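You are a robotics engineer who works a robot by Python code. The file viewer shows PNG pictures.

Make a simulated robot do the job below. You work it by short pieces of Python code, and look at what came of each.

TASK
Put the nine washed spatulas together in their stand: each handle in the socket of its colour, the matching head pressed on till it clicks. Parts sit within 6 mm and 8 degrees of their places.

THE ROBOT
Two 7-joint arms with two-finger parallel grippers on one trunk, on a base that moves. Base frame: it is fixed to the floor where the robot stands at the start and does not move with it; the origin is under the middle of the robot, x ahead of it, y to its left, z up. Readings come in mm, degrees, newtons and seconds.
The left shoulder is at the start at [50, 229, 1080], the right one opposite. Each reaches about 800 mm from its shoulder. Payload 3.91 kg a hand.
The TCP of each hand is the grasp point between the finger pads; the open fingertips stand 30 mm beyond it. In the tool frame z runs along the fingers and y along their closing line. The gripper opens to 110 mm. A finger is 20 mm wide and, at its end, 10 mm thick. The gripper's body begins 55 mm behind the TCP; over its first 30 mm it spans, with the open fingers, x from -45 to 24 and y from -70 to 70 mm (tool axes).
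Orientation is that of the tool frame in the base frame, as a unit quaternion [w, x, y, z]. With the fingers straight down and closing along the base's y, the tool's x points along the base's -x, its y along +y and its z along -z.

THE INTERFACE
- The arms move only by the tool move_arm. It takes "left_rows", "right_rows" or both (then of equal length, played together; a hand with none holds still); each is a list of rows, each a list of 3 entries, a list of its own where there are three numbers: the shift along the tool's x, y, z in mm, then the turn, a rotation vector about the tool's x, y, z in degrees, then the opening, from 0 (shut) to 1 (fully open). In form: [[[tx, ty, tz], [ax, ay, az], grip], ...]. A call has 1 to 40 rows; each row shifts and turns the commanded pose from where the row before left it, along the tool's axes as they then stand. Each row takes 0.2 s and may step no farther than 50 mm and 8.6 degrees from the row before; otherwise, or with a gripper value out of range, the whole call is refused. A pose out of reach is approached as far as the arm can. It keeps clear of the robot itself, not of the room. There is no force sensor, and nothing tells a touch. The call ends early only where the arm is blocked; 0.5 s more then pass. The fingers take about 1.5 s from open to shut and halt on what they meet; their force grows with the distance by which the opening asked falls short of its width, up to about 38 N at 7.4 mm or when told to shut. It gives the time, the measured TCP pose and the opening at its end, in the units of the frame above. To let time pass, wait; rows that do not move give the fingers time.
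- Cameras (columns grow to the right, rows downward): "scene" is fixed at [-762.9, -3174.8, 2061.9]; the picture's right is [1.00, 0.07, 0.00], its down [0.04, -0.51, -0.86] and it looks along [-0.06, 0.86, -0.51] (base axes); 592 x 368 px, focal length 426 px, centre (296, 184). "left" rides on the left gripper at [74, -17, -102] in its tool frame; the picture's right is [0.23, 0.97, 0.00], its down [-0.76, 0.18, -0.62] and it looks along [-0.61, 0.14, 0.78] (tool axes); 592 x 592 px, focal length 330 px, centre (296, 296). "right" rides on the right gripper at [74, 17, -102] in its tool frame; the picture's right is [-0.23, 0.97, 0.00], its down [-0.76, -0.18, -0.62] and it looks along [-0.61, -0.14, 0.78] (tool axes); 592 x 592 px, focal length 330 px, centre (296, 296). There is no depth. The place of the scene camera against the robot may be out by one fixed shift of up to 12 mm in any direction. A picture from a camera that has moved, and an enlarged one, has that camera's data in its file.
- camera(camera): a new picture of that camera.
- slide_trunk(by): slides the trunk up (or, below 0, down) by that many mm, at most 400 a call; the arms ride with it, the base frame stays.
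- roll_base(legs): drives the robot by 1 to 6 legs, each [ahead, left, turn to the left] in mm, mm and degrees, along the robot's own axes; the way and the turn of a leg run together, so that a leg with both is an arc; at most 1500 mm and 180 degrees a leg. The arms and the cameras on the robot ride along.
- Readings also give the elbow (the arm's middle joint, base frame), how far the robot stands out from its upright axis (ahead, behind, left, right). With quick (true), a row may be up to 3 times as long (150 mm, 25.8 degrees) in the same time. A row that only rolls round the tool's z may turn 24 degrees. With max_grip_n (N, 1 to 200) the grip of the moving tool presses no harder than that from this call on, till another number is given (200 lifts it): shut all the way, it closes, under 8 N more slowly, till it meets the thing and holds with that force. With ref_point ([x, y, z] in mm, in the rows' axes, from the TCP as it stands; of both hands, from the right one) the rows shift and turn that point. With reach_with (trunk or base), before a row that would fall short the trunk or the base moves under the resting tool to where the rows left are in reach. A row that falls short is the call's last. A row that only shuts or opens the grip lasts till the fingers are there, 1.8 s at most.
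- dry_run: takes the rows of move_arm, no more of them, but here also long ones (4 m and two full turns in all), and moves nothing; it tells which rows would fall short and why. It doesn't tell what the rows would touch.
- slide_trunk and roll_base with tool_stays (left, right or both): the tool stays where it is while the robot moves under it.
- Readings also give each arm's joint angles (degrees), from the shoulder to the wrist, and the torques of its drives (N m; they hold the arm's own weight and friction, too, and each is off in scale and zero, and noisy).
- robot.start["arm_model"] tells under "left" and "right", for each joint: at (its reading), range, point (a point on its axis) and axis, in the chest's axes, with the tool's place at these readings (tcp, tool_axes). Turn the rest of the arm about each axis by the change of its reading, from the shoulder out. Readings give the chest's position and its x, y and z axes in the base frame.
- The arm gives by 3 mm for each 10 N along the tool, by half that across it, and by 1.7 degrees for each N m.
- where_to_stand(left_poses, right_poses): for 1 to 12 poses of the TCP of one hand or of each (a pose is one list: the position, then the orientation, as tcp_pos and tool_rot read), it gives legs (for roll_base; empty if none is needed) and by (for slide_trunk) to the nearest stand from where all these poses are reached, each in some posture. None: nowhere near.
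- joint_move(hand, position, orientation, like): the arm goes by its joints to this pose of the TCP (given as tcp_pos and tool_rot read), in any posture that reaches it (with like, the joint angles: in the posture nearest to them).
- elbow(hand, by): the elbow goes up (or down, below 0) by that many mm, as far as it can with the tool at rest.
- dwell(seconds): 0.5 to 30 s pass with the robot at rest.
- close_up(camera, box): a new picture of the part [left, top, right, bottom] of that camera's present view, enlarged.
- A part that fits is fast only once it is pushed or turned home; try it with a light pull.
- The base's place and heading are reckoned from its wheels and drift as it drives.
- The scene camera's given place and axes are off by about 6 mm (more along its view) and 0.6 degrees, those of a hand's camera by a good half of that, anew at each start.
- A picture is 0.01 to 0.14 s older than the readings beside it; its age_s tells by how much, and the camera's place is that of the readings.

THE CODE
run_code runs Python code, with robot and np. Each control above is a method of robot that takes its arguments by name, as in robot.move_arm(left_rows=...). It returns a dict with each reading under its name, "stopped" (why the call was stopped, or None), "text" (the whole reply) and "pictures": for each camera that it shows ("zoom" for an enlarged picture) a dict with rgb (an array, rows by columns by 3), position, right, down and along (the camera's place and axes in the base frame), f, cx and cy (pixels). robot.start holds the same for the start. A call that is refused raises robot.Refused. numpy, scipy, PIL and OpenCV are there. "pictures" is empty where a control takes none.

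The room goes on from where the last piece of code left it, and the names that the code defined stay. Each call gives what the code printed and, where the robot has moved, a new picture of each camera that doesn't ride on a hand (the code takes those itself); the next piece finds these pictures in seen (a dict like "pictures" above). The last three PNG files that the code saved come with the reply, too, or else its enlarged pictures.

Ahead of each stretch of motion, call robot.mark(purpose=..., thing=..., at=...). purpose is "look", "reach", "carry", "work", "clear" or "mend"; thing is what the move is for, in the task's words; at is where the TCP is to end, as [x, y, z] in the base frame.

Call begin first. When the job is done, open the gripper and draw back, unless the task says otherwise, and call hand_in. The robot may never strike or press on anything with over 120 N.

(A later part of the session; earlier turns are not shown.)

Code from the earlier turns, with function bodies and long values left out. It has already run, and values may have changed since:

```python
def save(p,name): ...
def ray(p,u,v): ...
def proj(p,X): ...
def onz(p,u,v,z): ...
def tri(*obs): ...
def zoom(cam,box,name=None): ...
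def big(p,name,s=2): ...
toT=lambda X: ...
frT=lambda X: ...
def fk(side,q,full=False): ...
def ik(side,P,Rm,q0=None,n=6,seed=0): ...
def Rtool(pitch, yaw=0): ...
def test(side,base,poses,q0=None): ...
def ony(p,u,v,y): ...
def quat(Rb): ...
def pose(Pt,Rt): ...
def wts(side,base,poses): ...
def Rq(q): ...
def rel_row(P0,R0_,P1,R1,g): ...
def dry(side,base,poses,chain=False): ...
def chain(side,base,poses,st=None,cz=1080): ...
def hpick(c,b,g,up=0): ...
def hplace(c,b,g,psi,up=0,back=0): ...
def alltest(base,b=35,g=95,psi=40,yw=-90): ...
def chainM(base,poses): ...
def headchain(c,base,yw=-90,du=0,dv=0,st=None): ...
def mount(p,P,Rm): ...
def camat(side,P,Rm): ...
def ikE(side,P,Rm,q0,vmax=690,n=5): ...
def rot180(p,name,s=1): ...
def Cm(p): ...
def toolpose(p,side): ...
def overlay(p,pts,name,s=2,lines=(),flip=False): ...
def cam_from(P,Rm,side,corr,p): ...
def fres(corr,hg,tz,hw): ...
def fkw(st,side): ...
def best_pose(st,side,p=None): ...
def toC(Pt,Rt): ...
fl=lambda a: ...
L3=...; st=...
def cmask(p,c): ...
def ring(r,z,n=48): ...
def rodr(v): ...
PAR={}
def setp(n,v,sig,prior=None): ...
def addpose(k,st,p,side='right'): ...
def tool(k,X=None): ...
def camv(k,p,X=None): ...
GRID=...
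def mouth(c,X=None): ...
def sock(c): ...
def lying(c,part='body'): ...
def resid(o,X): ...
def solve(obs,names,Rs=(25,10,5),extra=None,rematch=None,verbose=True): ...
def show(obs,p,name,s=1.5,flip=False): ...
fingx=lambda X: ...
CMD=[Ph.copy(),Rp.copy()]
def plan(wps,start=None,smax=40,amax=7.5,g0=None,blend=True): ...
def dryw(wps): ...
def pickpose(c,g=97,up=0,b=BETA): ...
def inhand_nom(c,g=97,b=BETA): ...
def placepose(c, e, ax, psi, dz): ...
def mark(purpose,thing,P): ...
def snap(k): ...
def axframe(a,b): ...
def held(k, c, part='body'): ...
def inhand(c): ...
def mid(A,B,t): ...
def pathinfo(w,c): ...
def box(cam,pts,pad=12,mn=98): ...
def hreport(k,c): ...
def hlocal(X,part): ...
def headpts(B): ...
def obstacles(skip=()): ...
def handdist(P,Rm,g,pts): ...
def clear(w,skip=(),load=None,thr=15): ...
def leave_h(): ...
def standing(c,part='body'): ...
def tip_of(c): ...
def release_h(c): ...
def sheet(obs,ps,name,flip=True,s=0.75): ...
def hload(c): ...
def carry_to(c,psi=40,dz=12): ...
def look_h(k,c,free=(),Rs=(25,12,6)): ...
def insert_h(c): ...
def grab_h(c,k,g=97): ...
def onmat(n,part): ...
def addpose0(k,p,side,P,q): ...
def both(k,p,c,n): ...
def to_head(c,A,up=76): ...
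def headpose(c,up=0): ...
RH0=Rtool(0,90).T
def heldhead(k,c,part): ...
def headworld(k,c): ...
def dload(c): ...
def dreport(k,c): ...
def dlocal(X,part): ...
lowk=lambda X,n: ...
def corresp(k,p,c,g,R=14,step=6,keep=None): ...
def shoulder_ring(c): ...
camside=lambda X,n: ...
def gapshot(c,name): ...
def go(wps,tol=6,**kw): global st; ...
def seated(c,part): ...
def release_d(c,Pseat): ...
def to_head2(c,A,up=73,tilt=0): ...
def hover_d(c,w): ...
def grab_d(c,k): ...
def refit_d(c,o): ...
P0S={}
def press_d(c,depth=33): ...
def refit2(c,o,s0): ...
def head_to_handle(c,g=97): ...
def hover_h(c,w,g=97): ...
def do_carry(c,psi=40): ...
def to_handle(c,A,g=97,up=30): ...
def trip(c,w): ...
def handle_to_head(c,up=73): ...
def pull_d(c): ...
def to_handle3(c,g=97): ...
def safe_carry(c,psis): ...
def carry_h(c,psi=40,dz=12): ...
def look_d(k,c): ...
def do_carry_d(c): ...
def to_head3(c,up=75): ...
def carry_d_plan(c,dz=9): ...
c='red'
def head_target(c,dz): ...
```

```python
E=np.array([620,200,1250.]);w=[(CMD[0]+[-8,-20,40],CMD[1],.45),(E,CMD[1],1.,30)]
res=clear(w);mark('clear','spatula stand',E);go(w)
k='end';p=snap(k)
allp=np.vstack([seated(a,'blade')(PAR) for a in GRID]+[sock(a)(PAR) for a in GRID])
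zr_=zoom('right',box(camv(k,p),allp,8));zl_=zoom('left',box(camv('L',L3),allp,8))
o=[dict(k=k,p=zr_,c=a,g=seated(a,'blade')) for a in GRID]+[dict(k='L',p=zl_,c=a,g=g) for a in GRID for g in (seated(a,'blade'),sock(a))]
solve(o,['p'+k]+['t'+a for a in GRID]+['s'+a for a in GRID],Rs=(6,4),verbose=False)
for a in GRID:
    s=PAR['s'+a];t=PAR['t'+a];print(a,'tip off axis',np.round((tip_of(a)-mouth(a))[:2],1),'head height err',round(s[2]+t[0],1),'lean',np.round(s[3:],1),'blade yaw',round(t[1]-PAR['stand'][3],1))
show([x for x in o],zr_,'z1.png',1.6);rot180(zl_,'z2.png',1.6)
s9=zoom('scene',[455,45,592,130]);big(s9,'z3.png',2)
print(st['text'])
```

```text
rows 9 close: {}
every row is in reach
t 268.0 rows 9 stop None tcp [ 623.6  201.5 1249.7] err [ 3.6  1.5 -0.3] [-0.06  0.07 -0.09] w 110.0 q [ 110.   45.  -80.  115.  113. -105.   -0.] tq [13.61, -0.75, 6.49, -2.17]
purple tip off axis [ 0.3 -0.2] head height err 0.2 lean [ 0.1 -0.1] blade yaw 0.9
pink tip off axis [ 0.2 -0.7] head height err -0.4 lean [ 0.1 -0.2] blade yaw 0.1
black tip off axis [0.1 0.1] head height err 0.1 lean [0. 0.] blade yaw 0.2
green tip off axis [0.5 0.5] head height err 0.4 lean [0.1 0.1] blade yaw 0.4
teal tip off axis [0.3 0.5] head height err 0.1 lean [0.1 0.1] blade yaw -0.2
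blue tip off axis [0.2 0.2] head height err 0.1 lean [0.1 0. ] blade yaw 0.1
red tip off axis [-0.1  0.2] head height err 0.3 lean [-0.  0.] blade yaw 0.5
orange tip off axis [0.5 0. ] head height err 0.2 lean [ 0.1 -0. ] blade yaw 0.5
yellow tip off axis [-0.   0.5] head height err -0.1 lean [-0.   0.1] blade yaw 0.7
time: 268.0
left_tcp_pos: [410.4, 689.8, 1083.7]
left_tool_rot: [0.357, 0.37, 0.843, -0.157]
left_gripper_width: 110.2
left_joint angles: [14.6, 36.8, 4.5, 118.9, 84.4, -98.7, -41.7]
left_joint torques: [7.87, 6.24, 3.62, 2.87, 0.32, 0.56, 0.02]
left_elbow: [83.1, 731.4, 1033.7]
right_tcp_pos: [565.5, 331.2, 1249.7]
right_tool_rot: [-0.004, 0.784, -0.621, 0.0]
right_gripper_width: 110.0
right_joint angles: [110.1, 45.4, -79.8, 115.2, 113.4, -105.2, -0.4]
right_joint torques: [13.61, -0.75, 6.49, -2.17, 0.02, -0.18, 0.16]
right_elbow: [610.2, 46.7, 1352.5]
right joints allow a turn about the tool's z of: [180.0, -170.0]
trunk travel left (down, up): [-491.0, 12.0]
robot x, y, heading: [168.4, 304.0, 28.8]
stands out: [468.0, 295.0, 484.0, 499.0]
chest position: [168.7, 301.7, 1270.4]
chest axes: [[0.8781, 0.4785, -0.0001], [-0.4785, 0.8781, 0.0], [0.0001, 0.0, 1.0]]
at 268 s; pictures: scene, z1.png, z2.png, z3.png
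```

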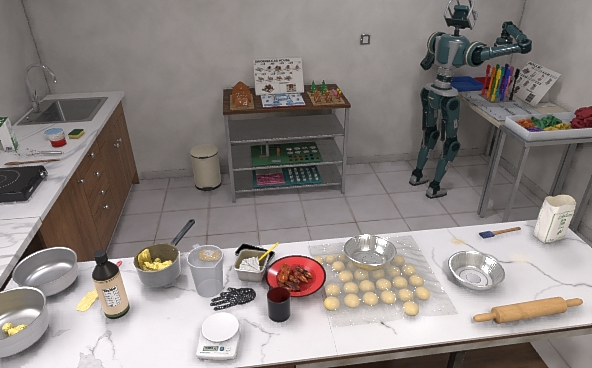

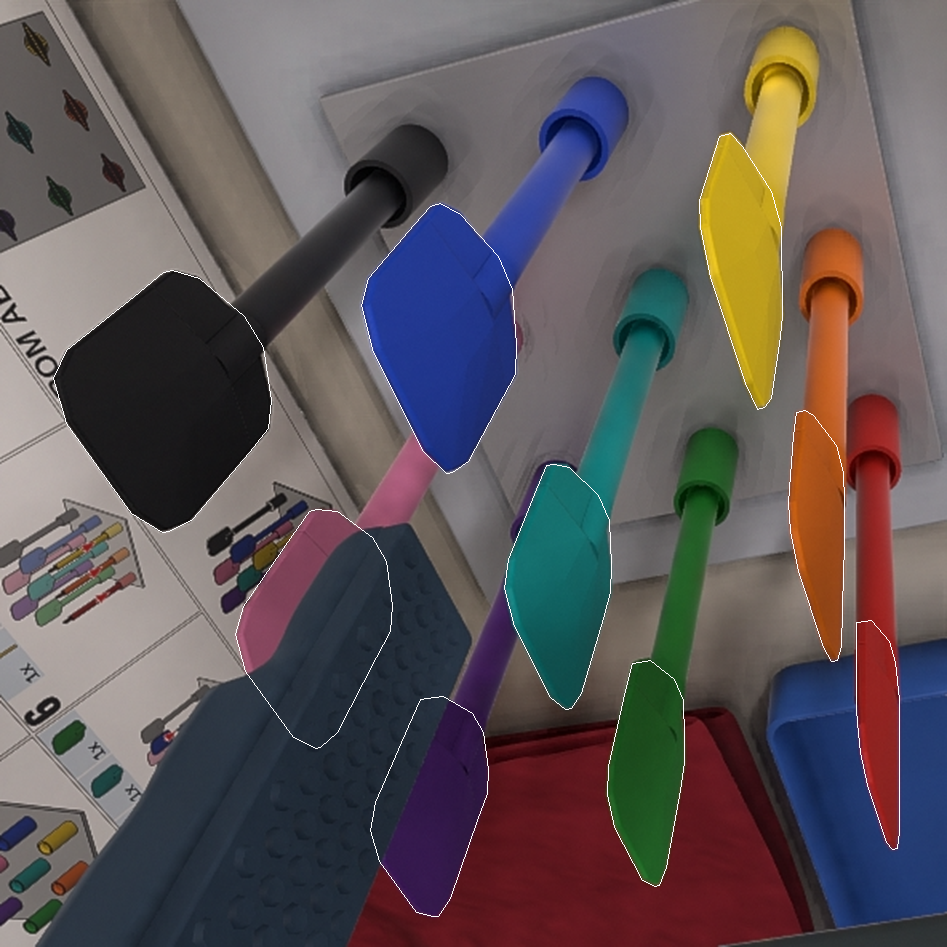

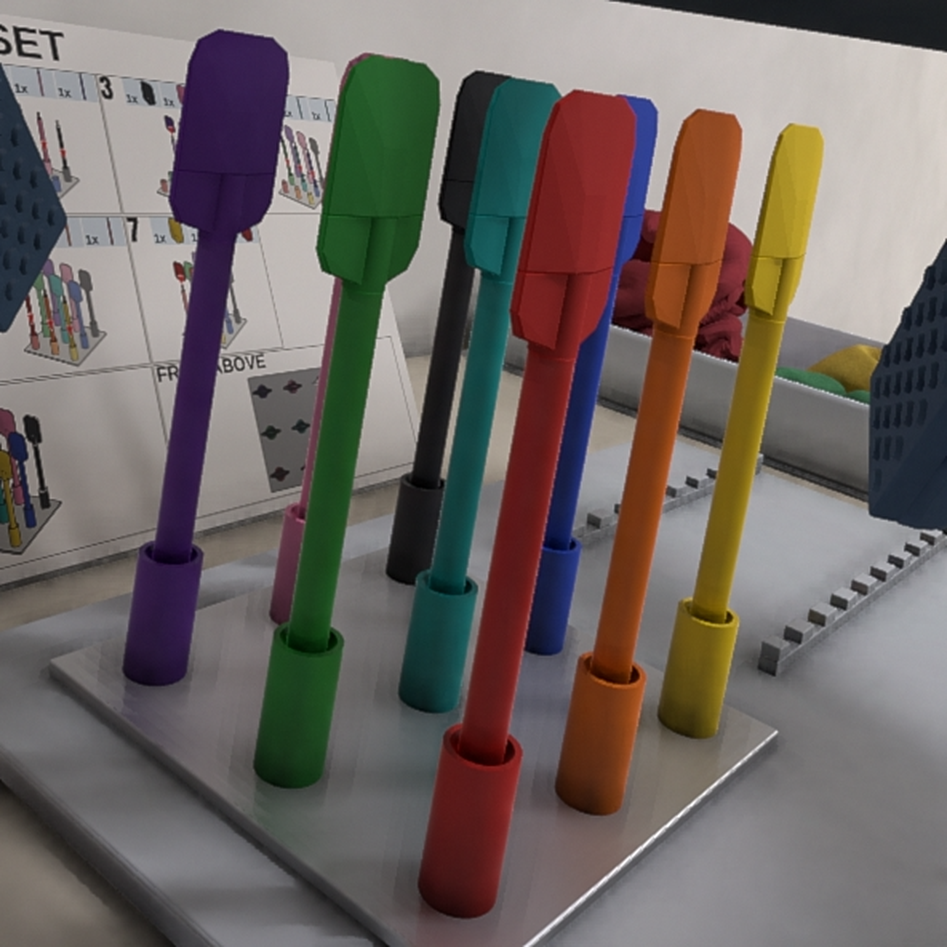

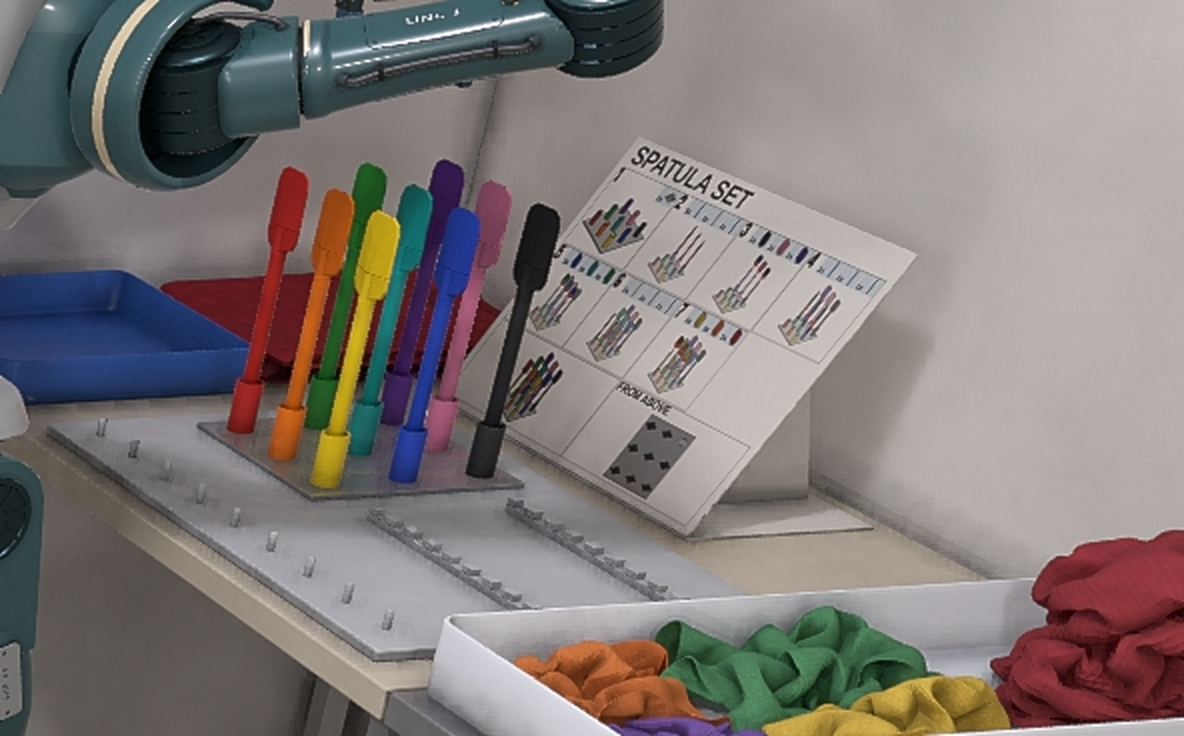

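Request:
hand_in()

```text
Handed in.
```

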